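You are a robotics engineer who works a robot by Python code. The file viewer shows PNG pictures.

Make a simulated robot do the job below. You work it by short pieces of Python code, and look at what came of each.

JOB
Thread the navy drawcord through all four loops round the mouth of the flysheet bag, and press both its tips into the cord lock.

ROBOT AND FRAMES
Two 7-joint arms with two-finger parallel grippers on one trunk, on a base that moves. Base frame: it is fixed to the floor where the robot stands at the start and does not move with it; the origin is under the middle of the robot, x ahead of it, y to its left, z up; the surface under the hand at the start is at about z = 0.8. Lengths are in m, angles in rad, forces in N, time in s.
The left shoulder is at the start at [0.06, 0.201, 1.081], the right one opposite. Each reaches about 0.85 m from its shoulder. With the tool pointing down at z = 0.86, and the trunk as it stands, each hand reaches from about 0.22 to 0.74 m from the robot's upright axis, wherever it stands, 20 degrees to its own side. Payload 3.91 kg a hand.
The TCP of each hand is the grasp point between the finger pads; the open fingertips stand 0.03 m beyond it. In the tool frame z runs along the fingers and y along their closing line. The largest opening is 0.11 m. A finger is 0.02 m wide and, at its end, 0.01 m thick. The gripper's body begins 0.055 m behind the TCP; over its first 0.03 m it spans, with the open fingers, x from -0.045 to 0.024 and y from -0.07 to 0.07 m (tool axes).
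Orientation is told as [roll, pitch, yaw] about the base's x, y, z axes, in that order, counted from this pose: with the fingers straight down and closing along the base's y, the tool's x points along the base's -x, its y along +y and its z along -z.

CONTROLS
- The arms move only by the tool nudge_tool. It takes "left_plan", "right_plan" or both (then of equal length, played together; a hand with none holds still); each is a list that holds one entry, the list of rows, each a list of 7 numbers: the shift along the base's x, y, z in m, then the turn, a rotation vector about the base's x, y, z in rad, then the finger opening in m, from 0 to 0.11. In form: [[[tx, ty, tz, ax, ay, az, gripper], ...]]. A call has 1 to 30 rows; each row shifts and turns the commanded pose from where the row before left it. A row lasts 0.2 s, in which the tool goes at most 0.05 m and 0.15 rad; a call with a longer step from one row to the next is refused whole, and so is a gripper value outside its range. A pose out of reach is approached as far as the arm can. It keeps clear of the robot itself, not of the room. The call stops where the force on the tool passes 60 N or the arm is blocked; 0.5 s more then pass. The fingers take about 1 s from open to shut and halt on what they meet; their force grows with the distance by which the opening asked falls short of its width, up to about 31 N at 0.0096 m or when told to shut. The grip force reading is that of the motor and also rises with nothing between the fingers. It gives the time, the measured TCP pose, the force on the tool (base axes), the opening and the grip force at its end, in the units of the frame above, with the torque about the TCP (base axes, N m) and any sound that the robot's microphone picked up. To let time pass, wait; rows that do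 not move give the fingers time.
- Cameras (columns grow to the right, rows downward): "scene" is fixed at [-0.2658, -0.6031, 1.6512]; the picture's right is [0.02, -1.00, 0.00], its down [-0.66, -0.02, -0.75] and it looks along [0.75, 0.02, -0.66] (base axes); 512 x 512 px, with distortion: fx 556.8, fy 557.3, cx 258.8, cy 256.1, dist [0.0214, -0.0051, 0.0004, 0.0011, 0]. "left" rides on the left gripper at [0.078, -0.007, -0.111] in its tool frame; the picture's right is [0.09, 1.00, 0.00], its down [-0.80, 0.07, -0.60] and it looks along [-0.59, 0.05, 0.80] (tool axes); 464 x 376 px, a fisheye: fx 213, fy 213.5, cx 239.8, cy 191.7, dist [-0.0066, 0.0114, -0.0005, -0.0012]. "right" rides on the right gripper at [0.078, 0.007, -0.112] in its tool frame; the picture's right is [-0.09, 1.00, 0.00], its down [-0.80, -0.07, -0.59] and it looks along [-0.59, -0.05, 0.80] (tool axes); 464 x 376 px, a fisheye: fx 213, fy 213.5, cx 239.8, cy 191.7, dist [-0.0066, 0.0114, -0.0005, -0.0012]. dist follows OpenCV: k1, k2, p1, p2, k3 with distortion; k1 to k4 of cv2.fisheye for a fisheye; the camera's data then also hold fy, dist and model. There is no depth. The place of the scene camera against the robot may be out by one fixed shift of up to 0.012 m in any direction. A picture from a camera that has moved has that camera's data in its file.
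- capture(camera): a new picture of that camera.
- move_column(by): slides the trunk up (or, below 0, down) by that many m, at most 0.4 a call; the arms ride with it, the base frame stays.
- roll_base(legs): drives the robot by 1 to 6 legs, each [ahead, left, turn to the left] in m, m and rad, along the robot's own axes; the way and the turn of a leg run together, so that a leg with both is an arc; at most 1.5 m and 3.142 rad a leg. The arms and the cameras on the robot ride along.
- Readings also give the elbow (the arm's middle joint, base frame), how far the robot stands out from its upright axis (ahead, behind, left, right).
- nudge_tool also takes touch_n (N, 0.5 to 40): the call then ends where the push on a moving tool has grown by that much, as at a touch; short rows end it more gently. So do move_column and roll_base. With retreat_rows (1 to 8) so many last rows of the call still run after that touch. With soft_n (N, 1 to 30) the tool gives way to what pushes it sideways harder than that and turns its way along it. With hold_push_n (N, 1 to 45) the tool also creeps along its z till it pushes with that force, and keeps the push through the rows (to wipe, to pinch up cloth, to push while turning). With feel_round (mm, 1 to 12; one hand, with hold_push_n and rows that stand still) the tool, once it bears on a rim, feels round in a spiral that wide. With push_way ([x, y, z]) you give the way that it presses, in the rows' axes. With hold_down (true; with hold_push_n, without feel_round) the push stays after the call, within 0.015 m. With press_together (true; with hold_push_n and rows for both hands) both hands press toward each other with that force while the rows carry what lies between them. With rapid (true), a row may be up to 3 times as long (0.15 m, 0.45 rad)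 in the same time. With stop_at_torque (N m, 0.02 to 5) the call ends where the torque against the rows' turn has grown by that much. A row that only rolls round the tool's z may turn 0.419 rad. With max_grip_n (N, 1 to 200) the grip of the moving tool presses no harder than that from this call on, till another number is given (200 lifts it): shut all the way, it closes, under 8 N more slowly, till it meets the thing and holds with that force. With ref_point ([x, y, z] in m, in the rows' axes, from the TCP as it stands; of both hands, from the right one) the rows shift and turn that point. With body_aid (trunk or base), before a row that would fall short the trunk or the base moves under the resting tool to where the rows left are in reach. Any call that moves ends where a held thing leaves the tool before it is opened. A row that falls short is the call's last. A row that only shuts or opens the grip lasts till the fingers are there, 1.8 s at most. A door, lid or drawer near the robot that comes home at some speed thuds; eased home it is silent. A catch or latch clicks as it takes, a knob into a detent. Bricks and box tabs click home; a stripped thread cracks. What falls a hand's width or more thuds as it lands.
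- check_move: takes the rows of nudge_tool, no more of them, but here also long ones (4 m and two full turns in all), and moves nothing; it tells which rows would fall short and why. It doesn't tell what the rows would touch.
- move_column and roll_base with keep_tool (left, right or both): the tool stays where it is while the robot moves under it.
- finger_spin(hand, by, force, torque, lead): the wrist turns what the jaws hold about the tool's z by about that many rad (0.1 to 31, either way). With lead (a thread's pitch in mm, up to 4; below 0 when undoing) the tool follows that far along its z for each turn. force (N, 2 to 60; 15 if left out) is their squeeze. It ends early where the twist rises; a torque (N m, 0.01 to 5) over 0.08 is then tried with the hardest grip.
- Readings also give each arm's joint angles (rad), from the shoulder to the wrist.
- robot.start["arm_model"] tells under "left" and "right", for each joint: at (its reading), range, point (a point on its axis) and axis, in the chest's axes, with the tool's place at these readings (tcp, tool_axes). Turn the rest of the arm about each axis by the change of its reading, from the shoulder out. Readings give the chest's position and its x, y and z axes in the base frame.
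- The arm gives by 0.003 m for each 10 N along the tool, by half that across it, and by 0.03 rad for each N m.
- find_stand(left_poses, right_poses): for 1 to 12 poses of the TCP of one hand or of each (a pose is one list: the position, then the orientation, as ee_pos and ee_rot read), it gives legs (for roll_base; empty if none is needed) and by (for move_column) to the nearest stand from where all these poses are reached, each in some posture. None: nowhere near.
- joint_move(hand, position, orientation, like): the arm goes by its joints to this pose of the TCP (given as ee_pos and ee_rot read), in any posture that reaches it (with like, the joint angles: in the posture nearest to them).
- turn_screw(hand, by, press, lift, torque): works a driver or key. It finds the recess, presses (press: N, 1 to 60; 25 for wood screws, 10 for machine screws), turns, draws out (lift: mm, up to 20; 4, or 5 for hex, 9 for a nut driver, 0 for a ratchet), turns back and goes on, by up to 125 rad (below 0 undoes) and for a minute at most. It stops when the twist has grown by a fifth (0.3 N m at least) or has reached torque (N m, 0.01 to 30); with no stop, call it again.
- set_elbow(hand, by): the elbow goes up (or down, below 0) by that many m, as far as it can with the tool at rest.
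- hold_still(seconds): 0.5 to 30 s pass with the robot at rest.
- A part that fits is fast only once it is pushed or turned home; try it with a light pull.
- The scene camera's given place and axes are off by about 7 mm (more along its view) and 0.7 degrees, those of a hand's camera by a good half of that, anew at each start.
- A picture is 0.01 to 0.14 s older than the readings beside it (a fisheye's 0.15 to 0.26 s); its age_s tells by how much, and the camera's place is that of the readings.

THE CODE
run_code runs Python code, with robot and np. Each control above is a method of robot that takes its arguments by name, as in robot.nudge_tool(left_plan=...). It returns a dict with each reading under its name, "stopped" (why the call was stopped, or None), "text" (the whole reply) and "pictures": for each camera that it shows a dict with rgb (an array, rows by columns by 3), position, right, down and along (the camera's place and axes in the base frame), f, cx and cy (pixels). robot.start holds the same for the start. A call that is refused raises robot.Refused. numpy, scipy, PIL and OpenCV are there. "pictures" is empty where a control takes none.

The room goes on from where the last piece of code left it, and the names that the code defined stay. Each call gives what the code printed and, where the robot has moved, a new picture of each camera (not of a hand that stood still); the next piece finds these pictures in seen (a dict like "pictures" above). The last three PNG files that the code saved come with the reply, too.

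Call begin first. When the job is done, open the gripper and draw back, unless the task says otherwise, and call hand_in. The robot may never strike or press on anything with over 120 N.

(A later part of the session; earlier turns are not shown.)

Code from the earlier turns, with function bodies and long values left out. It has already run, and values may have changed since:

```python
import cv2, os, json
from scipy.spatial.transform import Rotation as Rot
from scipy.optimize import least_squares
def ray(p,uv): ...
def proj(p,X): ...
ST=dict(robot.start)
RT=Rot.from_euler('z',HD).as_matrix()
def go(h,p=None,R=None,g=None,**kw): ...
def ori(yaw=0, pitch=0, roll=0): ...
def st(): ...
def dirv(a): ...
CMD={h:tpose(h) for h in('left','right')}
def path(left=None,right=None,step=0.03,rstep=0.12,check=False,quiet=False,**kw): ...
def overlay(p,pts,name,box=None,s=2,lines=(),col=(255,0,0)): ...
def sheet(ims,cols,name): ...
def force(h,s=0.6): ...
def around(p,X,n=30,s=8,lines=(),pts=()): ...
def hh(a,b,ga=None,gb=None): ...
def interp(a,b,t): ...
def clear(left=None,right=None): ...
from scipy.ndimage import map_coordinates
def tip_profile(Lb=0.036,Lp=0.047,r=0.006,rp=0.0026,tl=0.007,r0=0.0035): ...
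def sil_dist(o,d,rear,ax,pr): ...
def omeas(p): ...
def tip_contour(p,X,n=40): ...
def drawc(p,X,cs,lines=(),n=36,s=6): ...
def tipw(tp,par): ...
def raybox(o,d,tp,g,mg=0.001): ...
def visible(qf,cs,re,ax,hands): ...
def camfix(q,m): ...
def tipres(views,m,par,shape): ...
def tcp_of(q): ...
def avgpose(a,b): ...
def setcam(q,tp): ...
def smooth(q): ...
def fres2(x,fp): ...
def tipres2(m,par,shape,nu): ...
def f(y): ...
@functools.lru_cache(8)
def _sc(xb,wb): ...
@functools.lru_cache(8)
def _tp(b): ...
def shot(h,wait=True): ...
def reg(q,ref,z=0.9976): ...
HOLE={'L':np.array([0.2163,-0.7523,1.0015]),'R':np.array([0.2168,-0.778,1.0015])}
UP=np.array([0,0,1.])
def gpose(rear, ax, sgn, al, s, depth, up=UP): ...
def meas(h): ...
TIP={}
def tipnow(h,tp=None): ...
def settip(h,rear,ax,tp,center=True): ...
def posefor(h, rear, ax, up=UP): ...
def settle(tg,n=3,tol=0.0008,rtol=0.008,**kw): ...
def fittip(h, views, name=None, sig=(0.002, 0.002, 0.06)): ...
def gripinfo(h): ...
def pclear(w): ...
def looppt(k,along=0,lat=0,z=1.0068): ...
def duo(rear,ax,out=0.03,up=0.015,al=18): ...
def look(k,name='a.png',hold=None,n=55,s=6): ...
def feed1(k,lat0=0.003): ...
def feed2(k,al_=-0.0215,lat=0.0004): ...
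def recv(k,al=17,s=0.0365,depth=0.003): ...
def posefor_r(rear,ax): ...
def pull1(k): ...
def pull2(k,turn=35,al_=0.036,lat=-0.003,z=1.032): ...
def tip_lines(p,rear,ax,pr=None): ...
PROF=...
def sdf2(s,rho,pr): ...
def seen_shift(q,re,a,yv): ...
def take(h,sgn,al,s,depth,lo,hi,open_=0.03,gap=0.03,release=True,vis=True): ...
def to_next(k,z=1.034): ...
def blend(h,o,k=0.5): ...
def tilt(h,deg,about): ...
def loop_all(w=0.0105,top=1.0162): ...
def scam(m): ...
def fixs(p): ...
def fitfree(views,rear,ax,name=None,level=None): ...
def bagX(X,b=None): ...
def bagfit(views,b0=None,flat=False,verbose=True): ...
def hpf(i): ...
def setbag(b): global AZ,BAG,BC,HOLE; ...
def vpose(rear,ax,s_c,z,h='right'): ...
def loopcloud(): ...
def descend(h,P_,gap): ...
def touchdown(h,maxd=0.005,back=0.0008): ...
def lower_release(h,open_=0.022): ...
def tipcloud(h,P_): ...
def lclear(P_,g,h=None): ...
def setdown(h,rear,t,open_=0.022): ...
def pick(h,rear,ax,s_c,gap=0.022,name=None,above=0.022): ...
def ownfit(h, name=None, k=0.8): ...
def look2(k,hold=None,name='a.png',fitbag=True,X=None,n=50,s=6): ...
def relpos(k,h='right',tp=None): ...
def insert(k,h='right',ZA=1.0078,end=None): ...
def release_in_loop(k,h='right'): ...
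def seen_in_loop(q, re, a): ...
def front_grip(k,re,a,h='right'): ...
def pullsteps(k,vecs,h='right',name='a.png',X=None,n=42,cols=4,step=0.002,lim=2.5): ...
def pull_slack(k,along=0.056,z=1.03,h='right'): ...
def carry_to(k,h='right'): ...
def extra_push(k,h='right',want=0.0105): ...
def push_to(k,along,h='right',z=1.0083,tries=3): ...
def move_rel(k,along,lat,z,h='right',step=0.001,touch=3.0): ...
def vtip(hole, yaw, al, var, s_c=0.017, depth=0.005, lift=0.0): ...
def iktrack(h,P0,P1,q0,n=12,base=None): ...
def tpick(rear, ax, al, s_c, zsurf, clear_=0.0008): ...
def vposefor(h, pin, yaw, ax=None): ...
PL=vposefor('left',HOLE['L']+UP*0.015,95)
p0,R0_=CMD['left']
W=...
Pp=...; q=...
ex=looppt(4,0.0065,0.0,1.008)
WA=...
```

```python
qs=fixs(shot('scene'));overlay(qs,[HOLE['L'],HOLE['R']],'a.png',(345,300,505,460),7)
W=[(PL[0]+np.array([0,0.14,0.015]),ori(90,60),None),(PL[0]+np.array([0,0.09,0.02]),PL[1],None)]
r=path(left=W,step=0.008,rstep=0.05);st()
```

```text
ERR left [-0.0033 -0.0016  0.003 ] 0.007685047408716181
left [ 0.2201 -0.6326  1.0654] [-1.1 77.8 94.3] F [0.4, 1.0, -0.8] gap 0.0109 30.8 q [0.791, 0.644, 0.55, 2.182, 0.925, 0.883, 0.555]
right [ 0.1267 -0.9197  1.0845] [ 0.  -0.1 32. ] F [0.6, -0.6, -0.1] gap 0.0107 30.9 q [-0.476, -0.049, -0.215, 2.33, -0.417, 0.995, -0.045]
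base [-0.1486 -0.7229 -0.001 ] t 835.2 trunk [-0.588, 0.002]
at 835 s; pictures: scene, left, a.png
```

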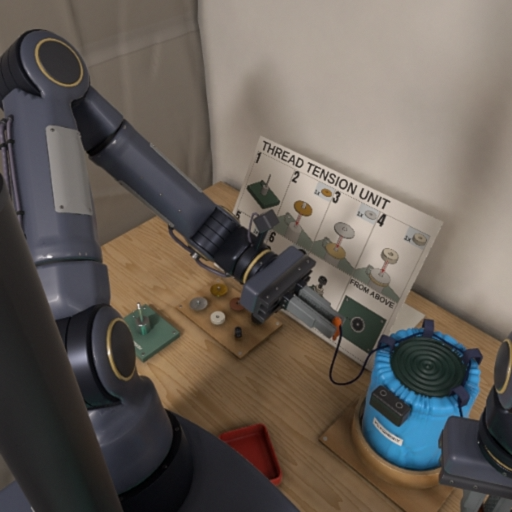

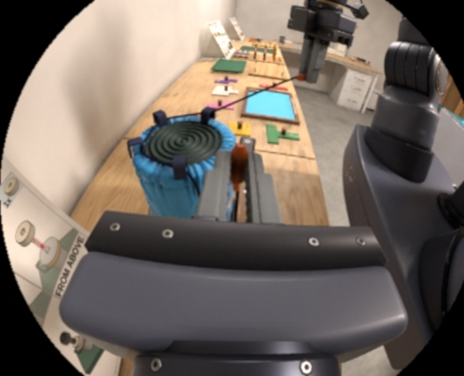

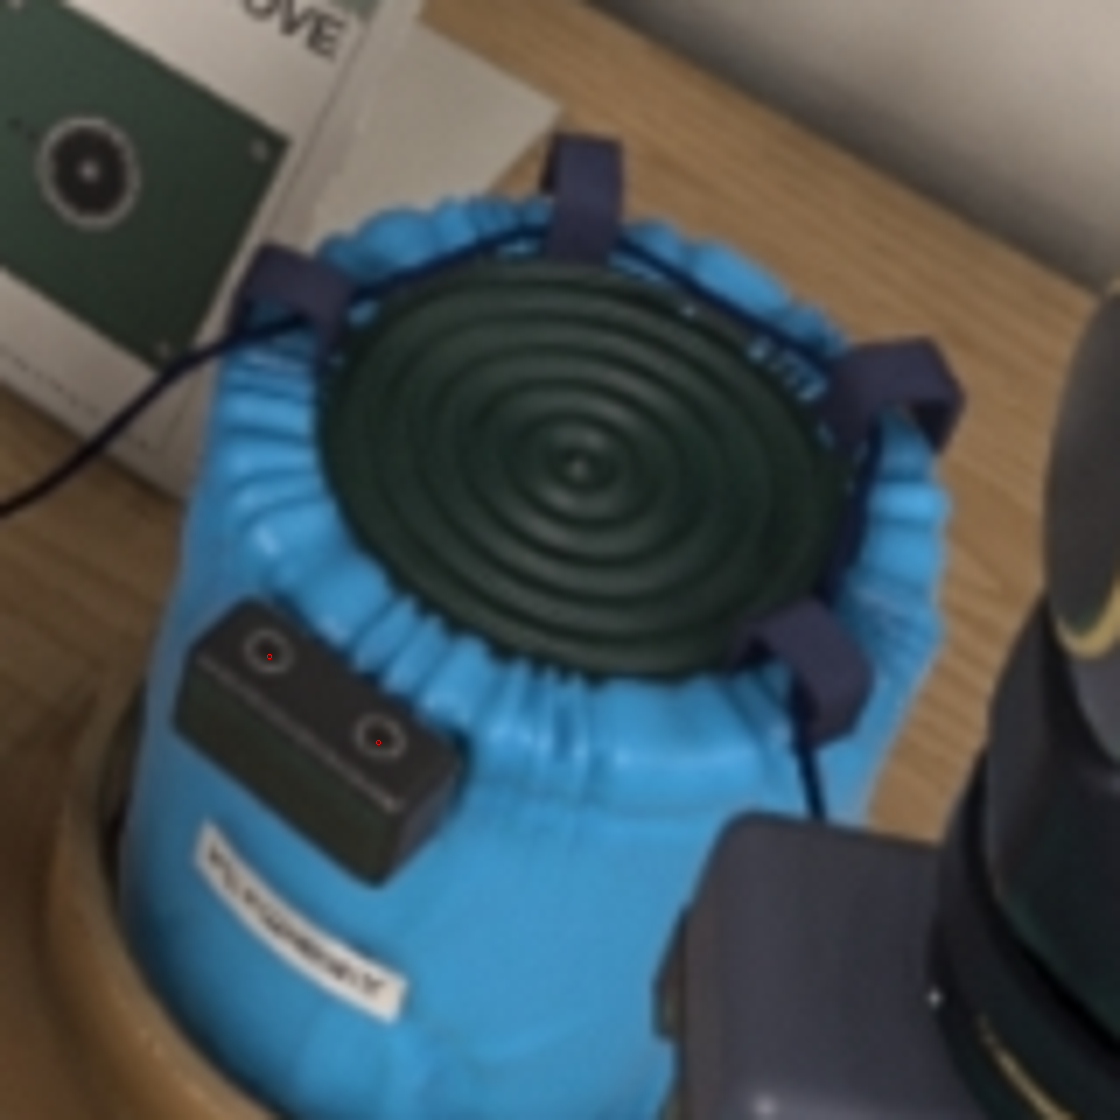

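```python
en=looppt(1,-0.0065,0,1.004)
WA=[posefor('right',np.array((0.145,-0.975,1.065)),dirv(228))]
r=path(right=[(*w,None) for w in WA],check=True)
r=go('right',*WA[0],step=0.004,rstep=0.05,touch_n=3.5,quiet=True);F=force('right',0.8);print(np.linalg.norm(tipnow('right')[0]-ex).round(3),F.round(1),ST['right_finger_gap'])
r=go('left',PL[0]+np.array([0,0.04,0.008]),PL[1],step=0.005,touch_n=4,quiet=True)
print('B chord',np.linalg.norm(tipnow('left')[0]-en).round(3));st()
ql=shot('left');qs=fixs(shot('scene',False));X=tipnow('left')[0]-UP*0.04
sheet([around(v,X,55,6,tip_lines(v,*tipnow('left',ql['tcp']))) for v in(ql,qs)],2,'a.png')
```

```text
every row is in reach
0.21 [ 0.5  1.1 -0.1] 0.0107
B chord 0.088
left [ 0.219  -0.6837  1.0533] [-0.9 77.8 94.4] F [0.2, -0.3, 0.4] gap 0.0109 31.6 q [0.7, 0.754, 0.609, 2.217, 1.061, 0.703, 0.456]
right [ 0.1263 -0.9944  1.0906] [ 0.3 -0.2 48.2] F [-0.3, 0.5, 0.0] gap 0.0107 30.9 q [-0.363, -0.157, -0.384, 2.29, -0.471, 1.044, -0.611]
base [-0.1486 -0.7229 -0.001 ] t 844.0 trunk [-0.588, 0.002]
at 845 s; pictures: scene, right, left, a.png
```

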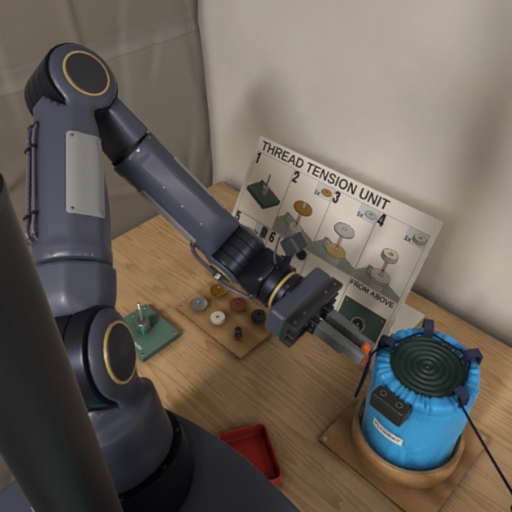

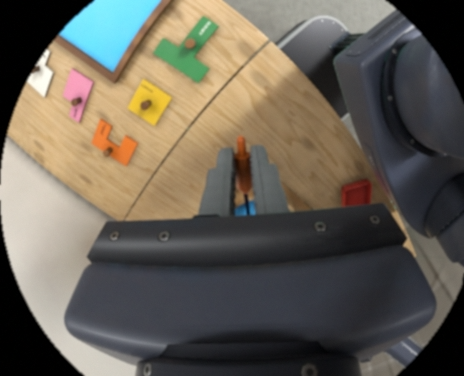

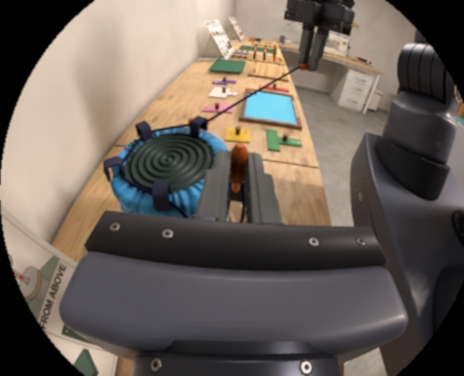

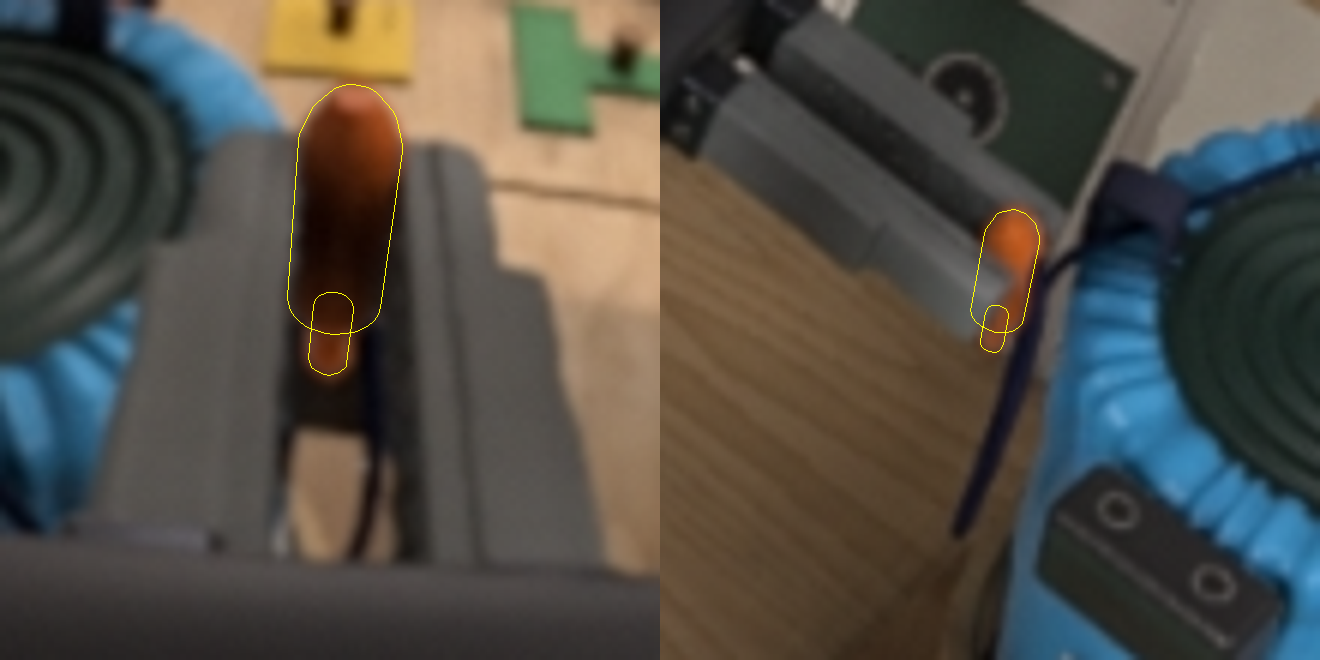

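```python
ims=[]
for p in[(0.142,-1.015,1.068),(0.14,-1.045,1.07),(0.138,-1.065,1.07)]:
    r=go('right',*posefor('right',np.array(p),dirv(235)),step=0.004,rstep=0.05,touch_n=3,quiet=True);F=force('right',0.8);print(np.linalg.norm(tipnow('right')[0]-ex).round(3),F.round(1),np.array(ST['left_wrist_force'])@RT)
    ql=shot('left',False);qs=fixs(shot('scene',False));ims+=[around(ql,X,55,4),around(qs,X,55,4)]
    if r['stopped'] or np.linalg.norm(F)>2: break
sheet(ims[::2]+ims[1::2],len(ims)//2,'a.png')
```

```text
0.244 [-0.5 -1.  -0.2] [-0.0842 -0.4929  0.    ]
0.271 [0.7 0.3 0.8] [-0.4357 -0.4125 -0.8   ]
0.288 [-0.3  0.7  0.2] [-0.5083 -0.4812 -1.    ]
at 855 s; pictures: scene, right, a.png
```

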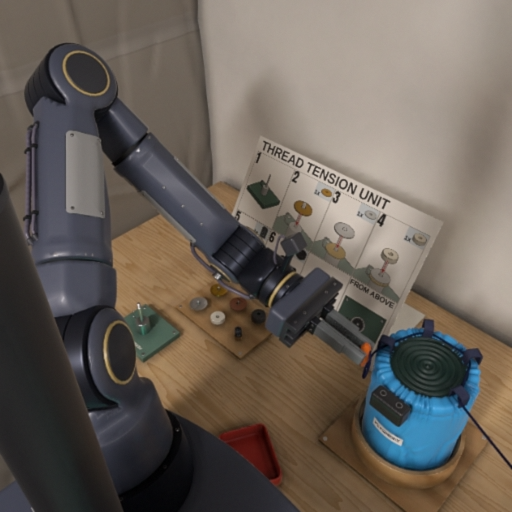

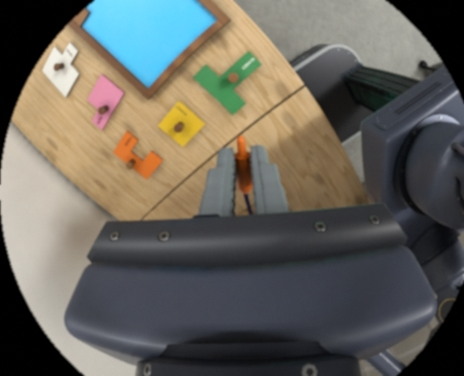

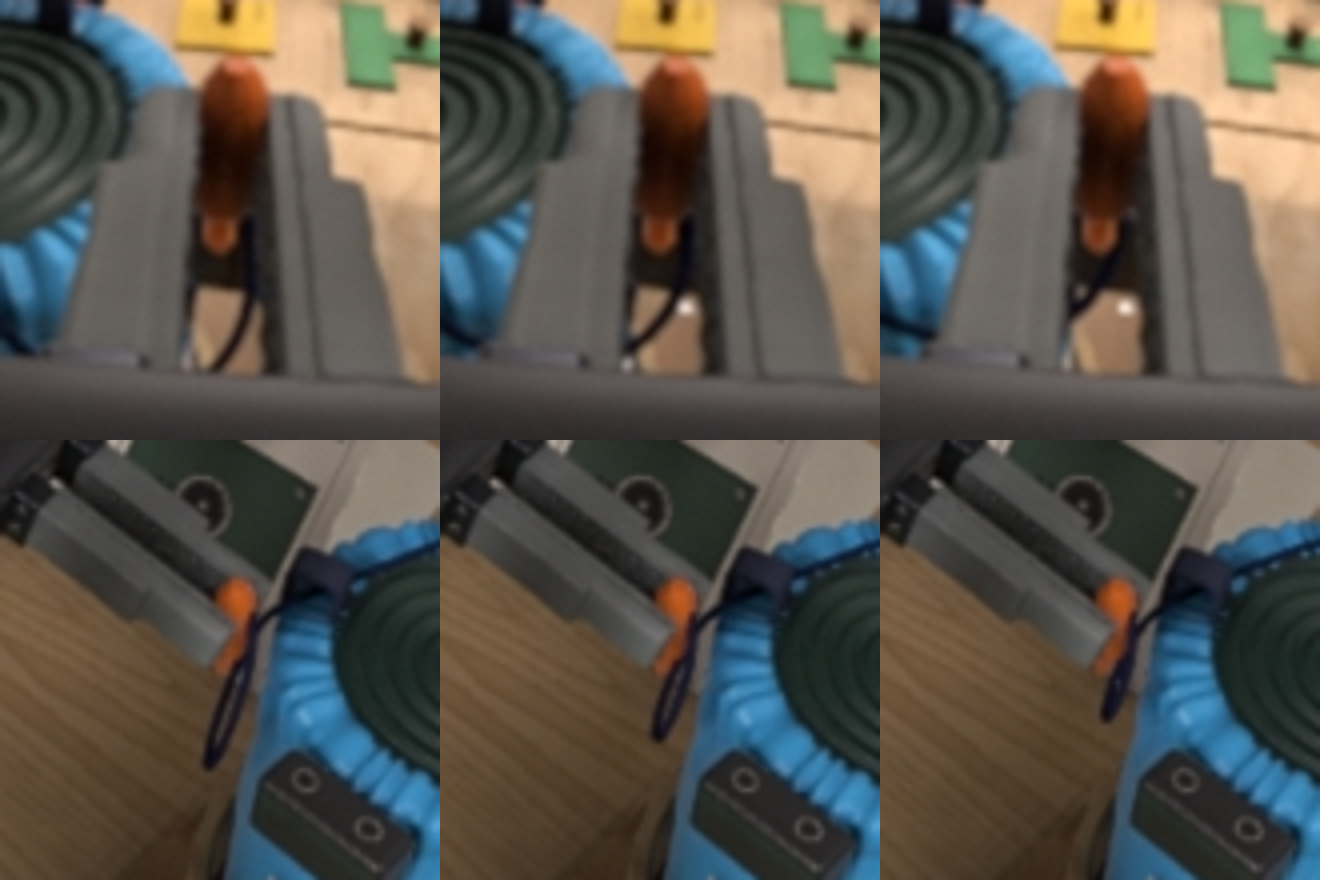

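```python
ims=[]
for dy in(0.085,0.11,0.13):
    r=go('left',PL[0]+np.array([-0.005,dy,0.0]),PL[1],step=0.004,touch_n=3,quiet=True);F=force('left',0.8);print('B chord',np.linalg.norm(tipnow('left')[0]-en).round(3),F.round(1))
    ql=shot('left',False);qs=fixs(shot('scene',False));X=tipnow('left')[0]*0.7+0.3*en-UP*0.01;ims+=[around(ql,X,55,4),around(qs,X,55,4)]
    if r['stopped'] or np.linalg.norm(F)>1.8: break
sheet(ims[::2]+ims[1::2],len(ims)//2,'a.png')
```

```text
B chord 0.096 [ 0.4  0.2 -0.8]
B chord 0.111 [-0.  -0.3  0. ]
B chord 0.124 [-0.8  0.   0.4]
at 863 s; pictures: scene, left, a.png
```

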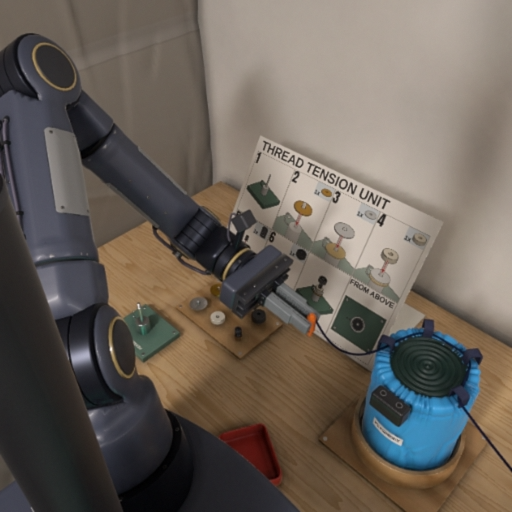

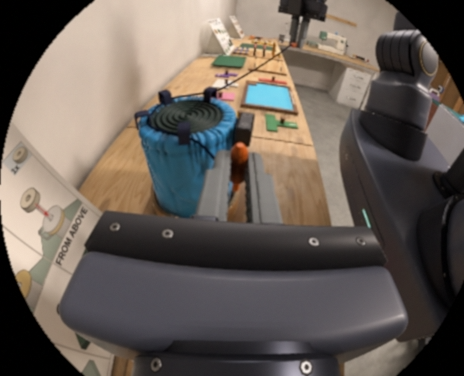

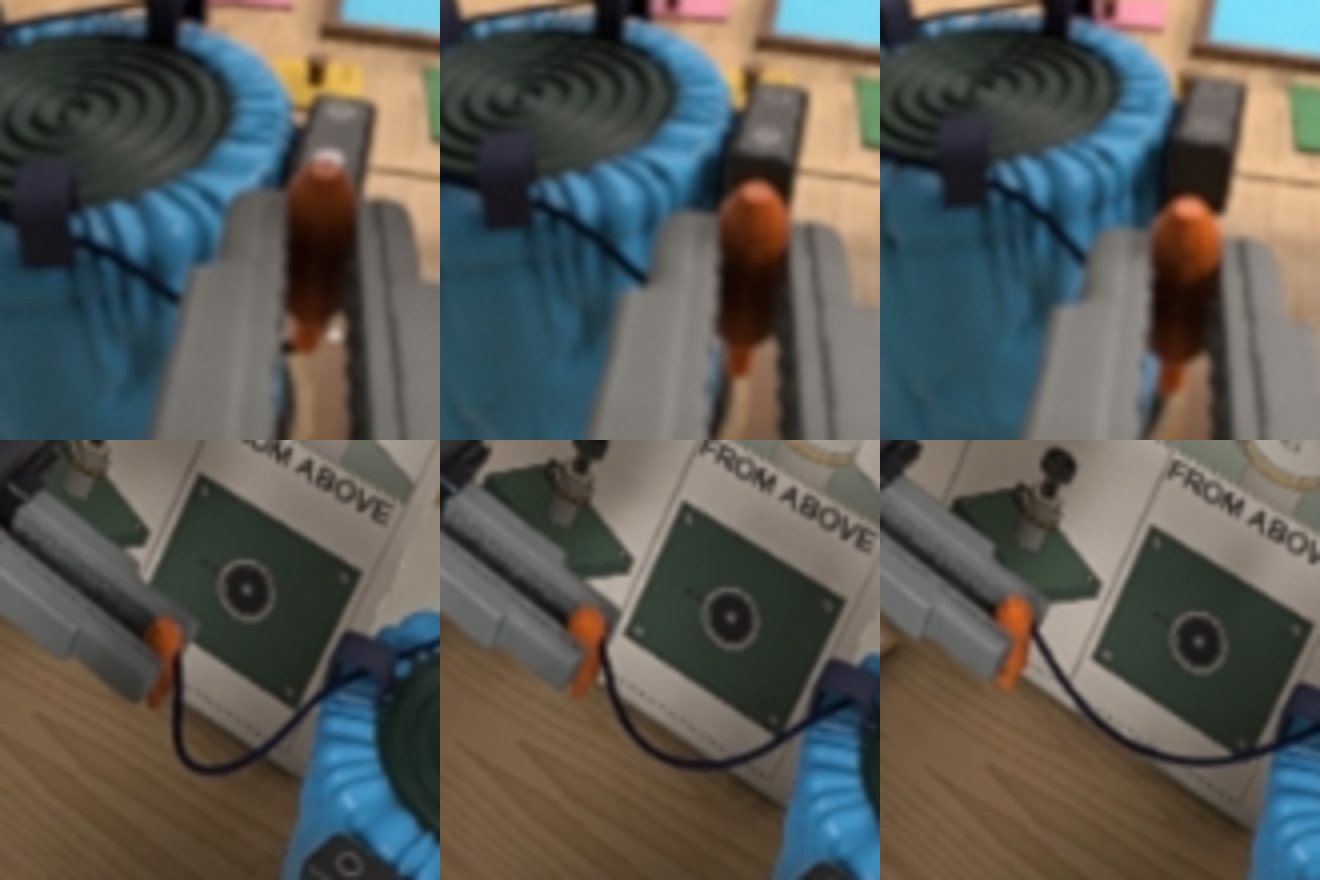

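```python
r=path(left=[(PL[0]+np.array([-0.005,0.225,0.0]),PL[1],None)],right=[(*posefor('right',np.array((0.145,-0.985,1.065)),dirv(230)),None)],step=0.004,rstep=0.05,touch_n=3.5,quiet=True)
print('B chord',np.linalg.norm(tipnow('left')[0]-en).round(3),'A chord',np.linalg.norm(tipnow('right')[0]-ex).round(3));st()
def about(h,pt_w,R):
    # pose with the held tip's rear at pt_w and orientation R
    return np.array(pt_w)-R@TIP[h][0],R
Rr=Rot.from_rotvec(PL[1][:,2]*np.radians(-65)).as_matrix()@PL[1];print('tip axis rolled',Rr@TIP['left'][1])
Rr2=Rot.from_rotvec(np.array([-1,0,0])*np.radians(15)).as_matrix()@Rr;print(Rr2[:,2],Rr2@TIP['left'][1])
Ru=Rot.from_rotvec(np.array([-1,0,0])*np.radians(15)).as_matrix()@PL[1]
WL=[(*about('left',(0.21,-0.62,1.085),Rr2),None),(*about('left',(0.205,-0.68,1.09),Rr2),None),(*about('left',(0.205,-0.69,1.085),Ru),None),(*about('left',(0.21,-0.71,1.08),PL[1]),None)]
r=path(left=WL,check=True);print([pclear(w) for w in WL],[lclear(w[:2],0.012) for w in WL])
q=np.array(ST['left_joint angles']);Pp=CMD['left']
for w in WL:
    q,e,pts=iktrack('left',Pp,w[:2],q);Pp=w[:2];print(q.round(2),round(e,4),pts[3].round(2))
```

```text
B chord 0.203 A chord 0.217
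left [ 0.2126 -0.4992  1.045 ] [-2.6 78.1 92.8] F [0.4, -0.6, 0.4] gap 0.0109 30.6 q [0.998, 0.616, 0.386, 1.963, 0.658, 1.267, 0.592]
right [ 0.1277 -1.0044  1.0929] [ 0.3  0.1 50.1] F [-0.3, 0.3, -0.2] gap 0.0107 30.9 q [-0.332, -0.155, -0.394, 2.267, -0.473, 1.052, -0.691]
base [-0.1486 -0.7229 -0.001 ] t 868.6 trunk [-0.588, 0.002]
tip axis rolled [-0.8727 -0.1946 -0.4478]
[ 0.0852 -0.9951  0.0506] [-0.8727 -0.3039 -0.3821]
every row is in reach
[np.float64(0.209), np.float64(0.215), np.float64(0.203), np.float64(0.207)] [np.float64(0.1068), np.float64(0.0891), np.float64(0.0642), np.float64(0.0576)]
[0.77 0.68 0.32 2.19 1.   1.24 1.5 ] 0.0 [ 0.06 -0.29  1.34]
[0.67 0.73 0.4  2.28 1.17 1.08 1.4 ] 0.0001 [ 0.09 -0.3   1.33]
[0.76 0.86 0.55 2.22 1.11 0.95 0.31] 0.0001 [ 0.1  -0.28  1.29]
[0.63 0.68 0.56 2.25 1.14 0.75 0.43] 0.0001 [ 0.09 -0.31  1.34]
at 869 s; pictures: scene, right, left
```

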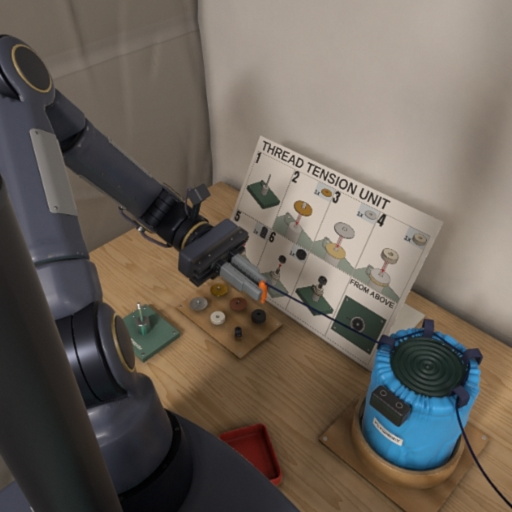

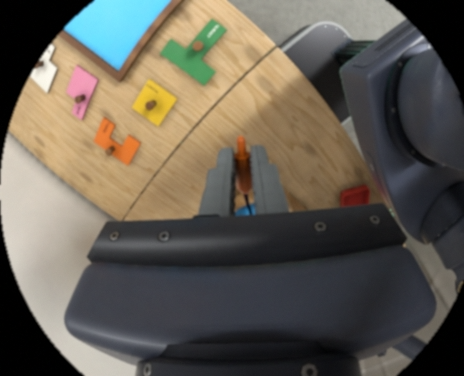

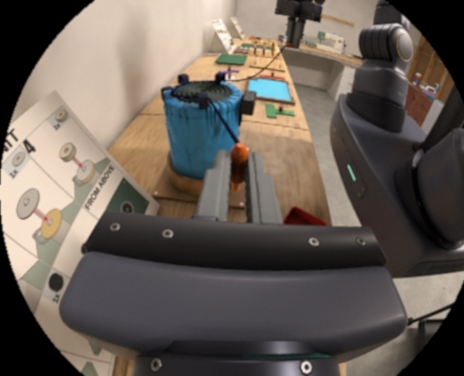

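```python
ims=[]
for w in WL:
    r=path(left=[w],step=0.008,rstep=0.07,quiet=True)
    ql=shot('left');qs=fixs(shot('scene',False));X=tipnow('left',ql['tcp'])[0]-UP*0.02;ims+=[around(ql,X,50,4),around(qs,X,50,4)]
    if r['stopped']: break
sheet(ims[::2]+ims[1::2],len(ims)//2,'a.png');st()
```

```text
left [ 0.2107 -0.6827  1.0616] [-2.1 78.1 93.1] F [-0.2, -0.8, -0.2] gap 0.0109 31.7 q [0.656, 0.698, 0.553, 2.246, 1.122, 0.754, 0.412]
right [ 0.1299 -1.0073  1.0904] [ 0.3  0.1 50.1] F [0.2, 0.6, -0.4] gap 0.0107 30.7 q [-0.332, -0.157, -0.394, 2.265, -0.473, 1.054, -0.693]
base [-0.1486 -0.7229 -0.001 ] t 882.8 trunk [-0.588, 0.002]
at 883 s; pictures: scene, left, a.png
```

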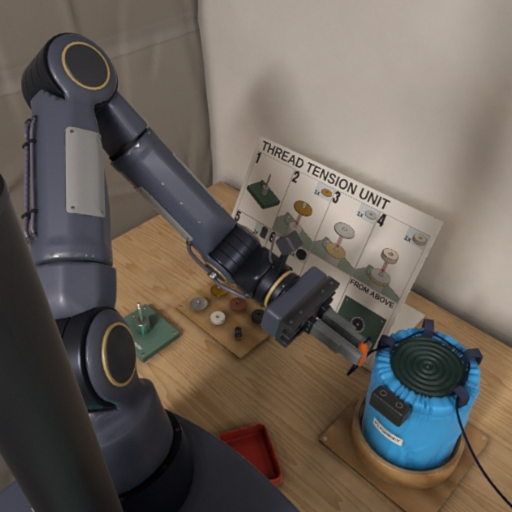

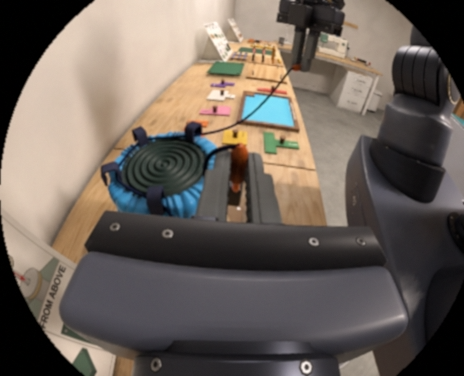

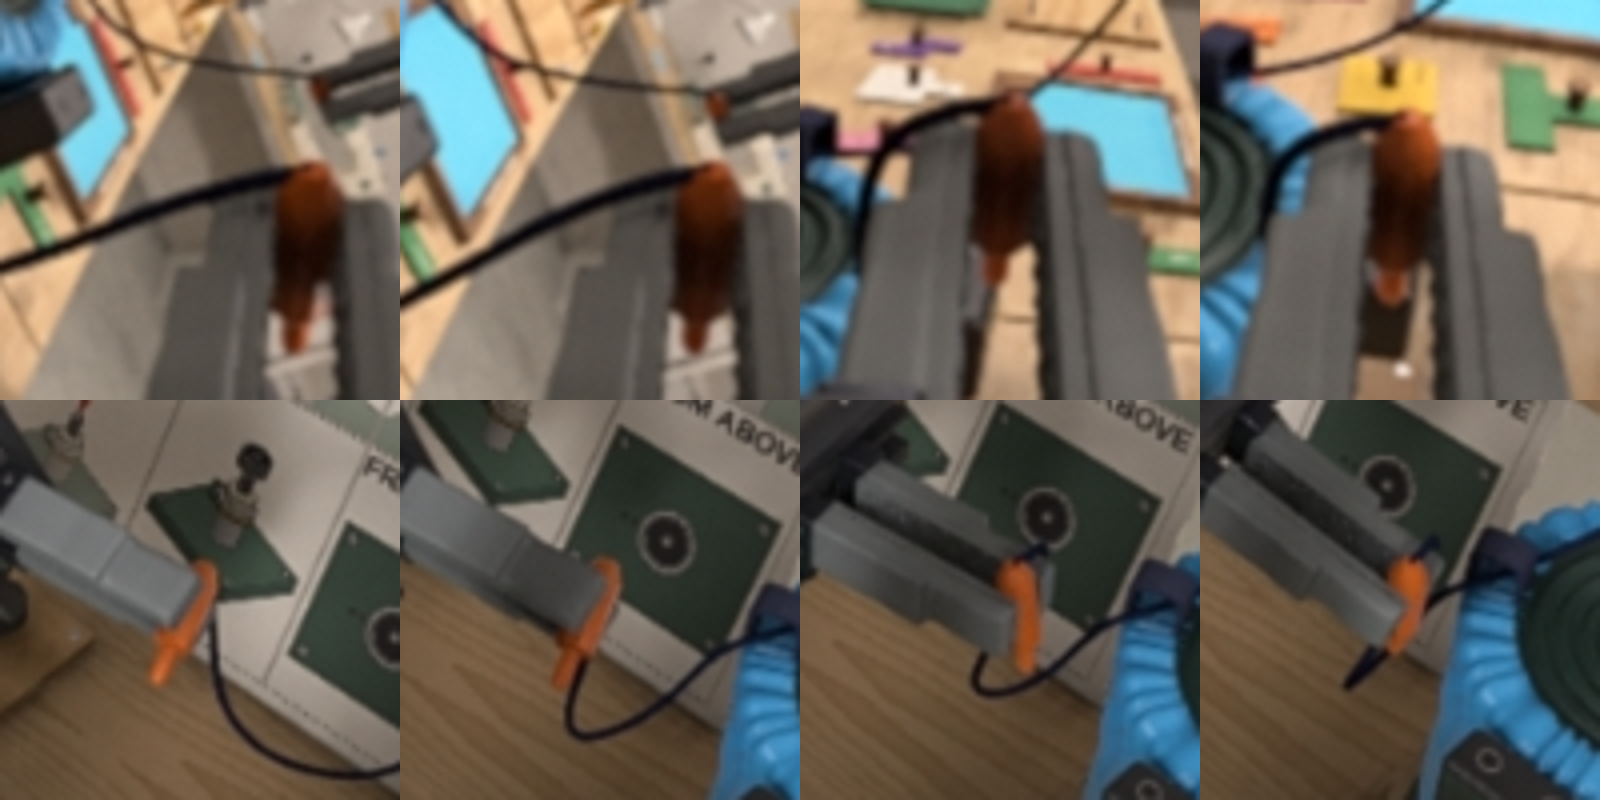

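```python
def ringfit(q,H0,rr=0.0046,search=0.004,z=None):
    g=cv2.cvtColor(np.asarray(q['rgb']).astype(np.uint8),cv2.COLOR_RGB2GRAY).astype(np.float32);th=np.arange(0,6.283,0.2);C=np.c_[np.cos(th),np.sin(th),0*th]
    H0=np.array(H0,float)
    if z: H0[2]=z
    def sc(d):
        v=lambda r:map_coordinates(g,proj(q,H0+[d[0],d[1],0]+C*r)[:,::-1].T,order=3,mode='nearest')
        a=v(rr)-0.5*(v(rr-0.0028)+v(rr+0.0028));return np.mean(np.clip(a,-10,25))
    gs=np.arange(-search,search+1e-6,0.001);b=max(((x,y) for x in gs for y in gs),key=sc)
    from scipy.optimize import minimize
    o=minimize(lambda d:-sc(d*1e-3),np.array(b)*1e3,method='Nelder-Mead',options=dict(xatol=.02,fatol=.01,initial_simplex=np.array(b)*1e3+[[0,0],[.5,0],[0,.5]]))
    return H0+[o.x[0]*1e-3,o.x[1]*1e-3,0],-o.fun
def ringl(H,r=0.0046): th=np.arange(0,6.4,0.2);return [H+np.c_[np.cos(th),np.sin(th),0*th]*r]
V=[]
for p in[(0.19,-0.715,1.085),(0.19,-0.755,1.085)]:
    r=go('left',*about('left',p,PL[1]),step=0.005,touch_n=4,quiet=True);V.append(shot('left'))
V.append(fixs(shot('scene',False)));ims=[];HH=[]
for q in V:
    o=[ringfit(q,HOLE[k]) for k in 'LR'];HH.append([x[0] for x in o]);print(q['hand'],[((x[0]-HOLE[k])*1000).round(1).tolist()+[round(x[1],1)] for x,k in zip(o,'LR')])
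    ims.append(around(q,(HOLE['L']+HOLE['R'])/2,30,9,ringl(o[0][0])+ringl(o[1][0])))
sheet(ims,3,'a.png')
```

```text
left [[2.8, 2.6, 0.0, np.float64(4.4)], [-1.4, -3.4, 0.0, np.float64(1.9)]]
left [[-2.4, 0.5, 0.0, np.float64(4.8)], [2.5, -4.1, 0.0, np.float64(6.0)]]
scene [[0.5, 1.7, 0.0, np.float64(23.2)], [0.9, 0.6, 0.0, np.float64(21.4)]]
at 888 s; pictures: scene, left, a.png
```

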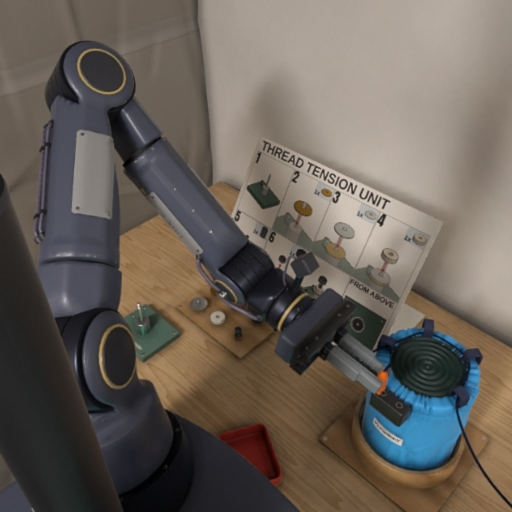

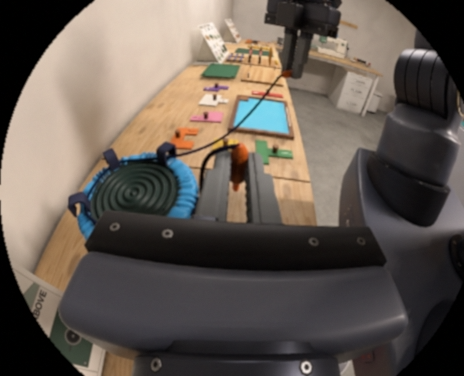

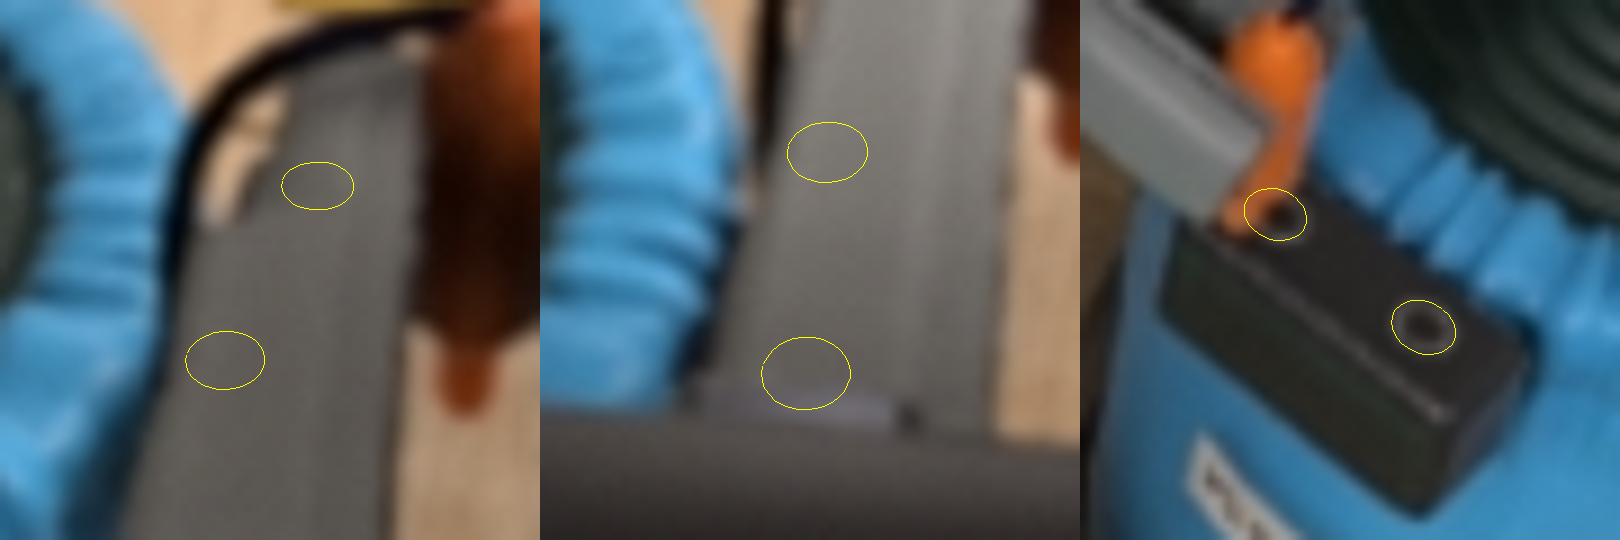

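```python
def pin(h,tp=None): re,a=tipnow(h,tp);return re+a*0.0466
P_=vposefor('left',HOLE['L']+UP*0.025,95);r=go('left',*P_,step=0.004,touch_n=3,quiet=True)
P_=vposefor('left',HOLE['L']+UP*0.012,95);r=go('left',*P_,step=0.003,touch_n=3,quiet=True);settle({'left':P_},n=2,touch_n=3)
ql=shot('left');qs=fixs(shot('scene',False));re,a=tipnow('left',ql['tcp']);print('pin',pin('left',ql['tcp']),'axis',a)
ims=[]
for q in(ql,qs):
    o=ringfit(q,HOLE['L']);print(q['hand'],((o[0]-HOLE['L'])*1000).round(1),round(o[1],1))
    ims+=[around(q,HOLE['L']+UP*0.018,34,9,ringl(o[0])+tip_lines(q,re,a)),around(q,HOLE['L']+UP*0.018,34,9)]
sheet([ims[0],ims[2],ims[1],ims[3]],2,'a.png')
```

```text
settled left 2 [-0.1  1.  -1.1] 0.37
pin [ 0.219  -0.747   1.0123] axis [ 0.0012  0.004  -1.    ]
left [-0.5  1.1  0. ] 12.7
scene [0.7 0.8 0. ] 14.9
at 893 s; pictures: scene, left, a.png
```

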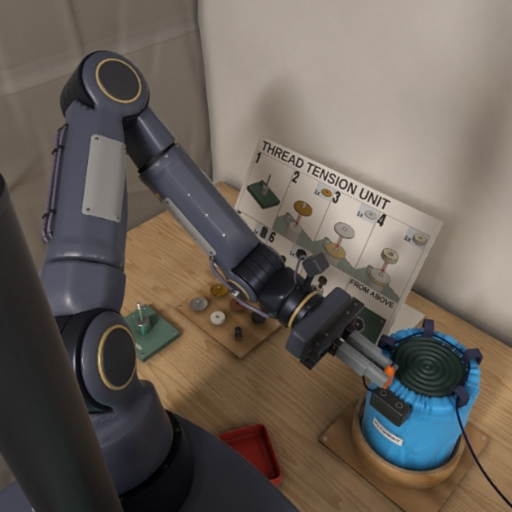

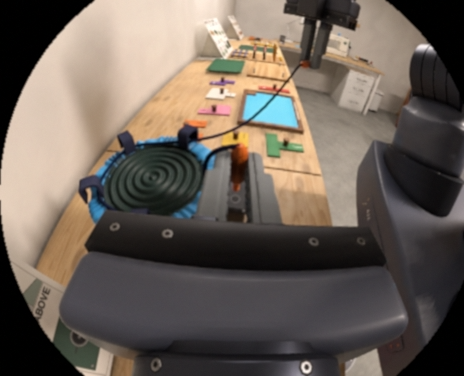

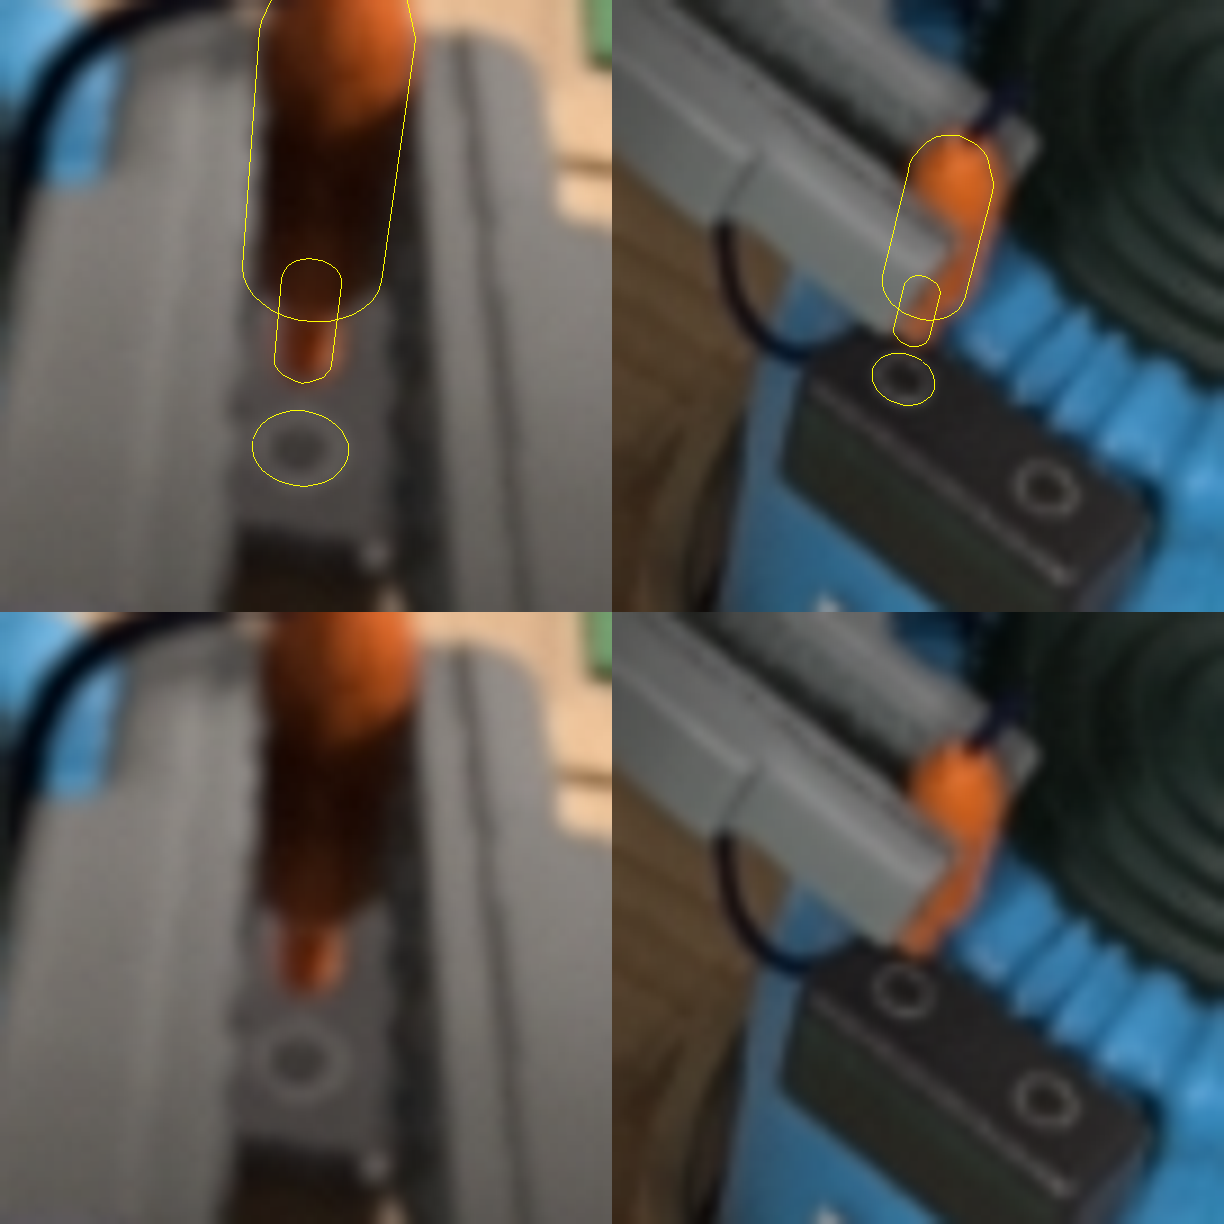

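```python
o=fittip('left',[ql,qs],'b.png',sig=(0.002,0.002,0.04))
HL=[ringfit(q,HOLE['L'])[0] for q in(ql,qs)]
def tri2(qs_,Xs):
    A=np.zeros((3,3));b=np.zeros(3)
    for q,X in zip(qs_,Xs):
        d=X-q['position'];d/=np.linalg.norm(d);M=np.eye(3)-np.outer(d,d);A+=M;b+=M@q['position']
    return np.linalg.solve(A,b)
print('hole tri',tri2((ql,qs),HL),HOLE['L'],'scene pos',qs['position'])
print('pin fit',o[0]+o[1]*0.0466,o[1])
```

```text
Traceback (most recent call last):
  File "code130", line 2, in <module>
    o=fittip('left',[ql,qs],'b.png',sig=(0.002,0.002,0.04))
  File "code49", line 41, in fittip
    hands=[(q['tcp'],max(ST[q['hand']+'_finger_gap']+.001,.012)) for q in views]
            ~^^^^^^^
KeyError: 'tcp'
at 893 s; pictures: none, as the robot has not moved
```

```python
def tri2(qs_,Xs):
    A=np.zeros((3,3));b=np.zeros(3)
    for q,X in zip(qs_,Xs):
        d=X-q['position'];d/=np.linalg.norm(d);M=np.eye(3)-np.outer(d,d);A+=M;b+=M@q['position']
    return np.linalg.solve(A,b)
def contours_all(p,X,n=30,thr=14):
    m=omeas(p);u,v=proj(p,X).round().astype(int);u0,v0=max(u-n,0),max(v-n,0);c=m[v0:v+n,u0:u+n];S_=4
    c=cv2.resize(c,None,fx=S_,fy=S_,interpolation=cv2.INTER_CUBIC);mx=cv2.dilate(c,cv2.getStructuringElement(cv2.MORPH_ELLIPSE,(21,21)))
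    mk=(c>0.5*mx)&(mx>thr)
    cs=[k[:,0][::4] for k in cv2.findContours(mk.astype(np.uint8),cv2.RETR_EXTERNAL,cv2.CHAIN_APPROX_NONE)[0] if len(k)>20]
    return (np.concatenate(cs)+.5)/S_-.5+[u0,v0]
def fit3(h,views,shifts=None,name=None,sig=(0.003,0.003,0.04)):
    tp=[q['tcp'] for q in views if q['hand']==h][0];hands=[(q['tcp'],max(ST[q['hand']+'_finger_gap']+.001,.012)) for q in views if q['hand']!='scene']
    re0,a0=TIP[h];yv=np.array([0,1.,0]);n0_=np.cross(a0,yv);D=[];shifts=shifts or [np.zeros(3)]*len(views)
    def mk(y):
        a=a0*np.cos(y[2])+n0_*np.sin(y[2])+yv*y[3];a/=np.linalg.norm(a);c=re0+a0*(0.02+y[0])+n0_*y[1]+yv*y[4]
        return tp[0]+tp[1]@(c-a*0.02),tp[1]@a
    r_,a_=mk(np.zeros(5))
    for q,s_ in zip(views,shifts):
        cs=contours_all(q,r_+a_*.022,34 if q['hand']!='scene' else 22);cs=cs[np.abs(sil_dist(q['position']+s_,ray(q,cs),r_,a_,PROF))<0.0035]
        cs=cs[visible(q,cs,r_,a_,hands)];D.append((q,cs,ray(q,cs),s_))
    def f(y):
        r_,a_=mk(y);o=[]
        for q,cs,d,s_ in D:
            e=sil_dist(q['position']+s_,d,r_,a_,PROF)/0.0006;o.append(np.sign(e)*np.sqrt(np.log1p(e**2))*0.7)
        return np.r_[np.concatenate(o),y[:3]/np.array(sig),y[3]/0.02,y[4]/0.0005]
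    s=least_squares(f,np.zeros(5),x_scale=[1e-3,1e-3,.02,.02,1e-3]);y=s.x;r_,a_=mk(y)
    print('fit d(along,perp,side) mm',(y[[0,1,4]]*1000).round(1),'pitch,yaw deg',np.degrees(y[2:4]).round(1),[len(d[1]) for d in D])
    if name: sheet([drawc(q,r_+a_*.022,cs,tip_lines(q,r_-s_,a_),34,9) for q,cs,d,s_ in D],len(D),name)
    return r_,a_,tp
HL=[ringfit(q,HOLE['L'])[0] for q in(ql,qs)]
print('hole tri',tri2((ql,qs),HL),HOLE['L'],'scene pos',qs['position'])
o=fit3('left',[ql,qs],[np.zeros(3),HL[0]-HL[1]],'b.png')
print('pin fit - hole',((o[0]+o[1]*0.0466-HL[0])*1000).round(1),o[1])
```

```text
hole tri [ 0.2188 -0.7471  1.0018] [ 0.2189 -0.748   1.0015] scene pos [-0.2102 -0.9438  1.6386]
fit d(along,perp,side) mm [-0.  -0.3  0.2] pitch,yaw deg [0.6 0.1] [127, 39]
pin fit - hole [ 0.4 -0.1 10.8] [-0.0014  0.0141 -0.9999]
at 893 s; pictures: b.png
```

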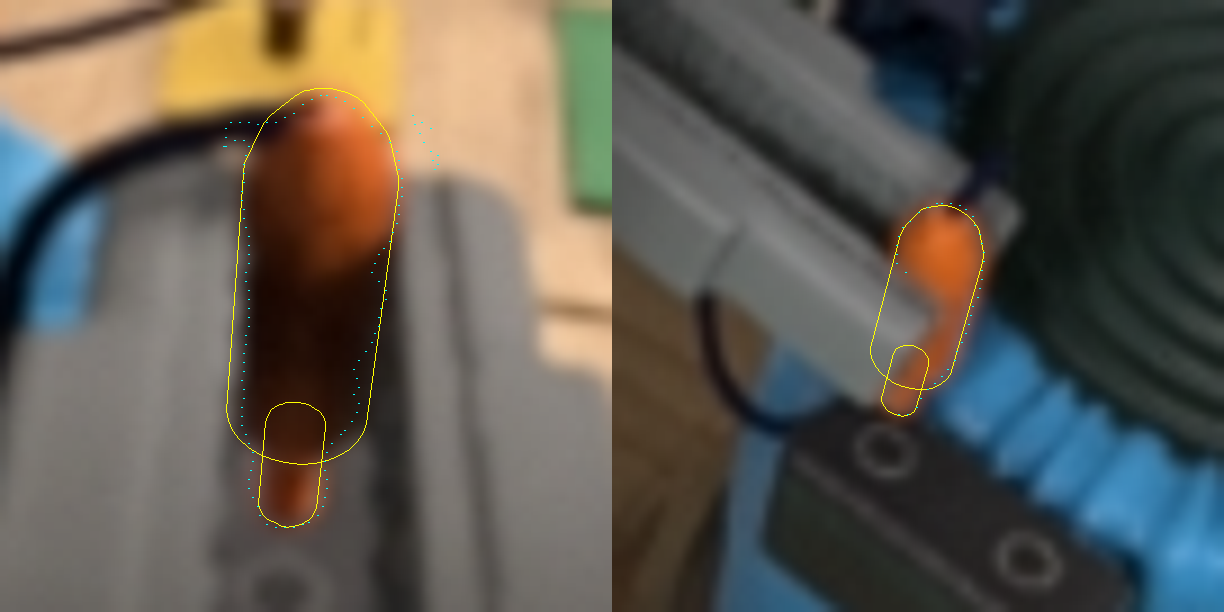

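```python
settip('left',o[0],o[1],o[2],center=False);HLx=np.array([0.2186,-0.7470,1.0016])
def descend(h,H,hs,name='a.png',lim=2.5,touch=3.0,step=0.0015,corr=0.6):
    ims=[]
    for z in hs:
        e=H+UP*z-pin(h);d=np.r_[e[:2]*corr,e[2]]
        r=go(h,CMD[h][0]+d,step=step,touch_n=touch,quiet=True);F=force(h,1.0)
        print('  pin-hole',((pin(h)-H)*1000).round(1),'F',F.round(1),ST[h+'_finger_gap'],[l for l in r['text'].split('\n') if 'ound' in l and 'round' not in l])
        ims+=[around(shot(h,False),H+UP*0.01,26,7),around(fixs(shot('scene',False)),H+UP*0.01,26,7)]
        if r['stopped'] or np.linalg.norm(F)>lim: break
    sheet(ims[::2]+ims[1::2],len(ims)//2,name);return r
r=descend('left',HLx,[0.005,0.002,-0.001,-0.004])
```

```text
pin-hole [-0.6 -0.4  5.9] F [-0.6 -0.1 -0.2] 0.0109 []
  pin-hole [-0.5  0.   1.7] F [-1.5 -0.6 -0.5] 0.0109 []
  pin-hole [-0.5 -0.7 -1.2] F [ 2.1  0.  -0.9] 0.0109 []
  pin-hole [-0.2 -0.2 -3.8] F [-0.4 -0.8  3.4] 0.0109 []
at 901 s; pictures: scene, left, a.png
```

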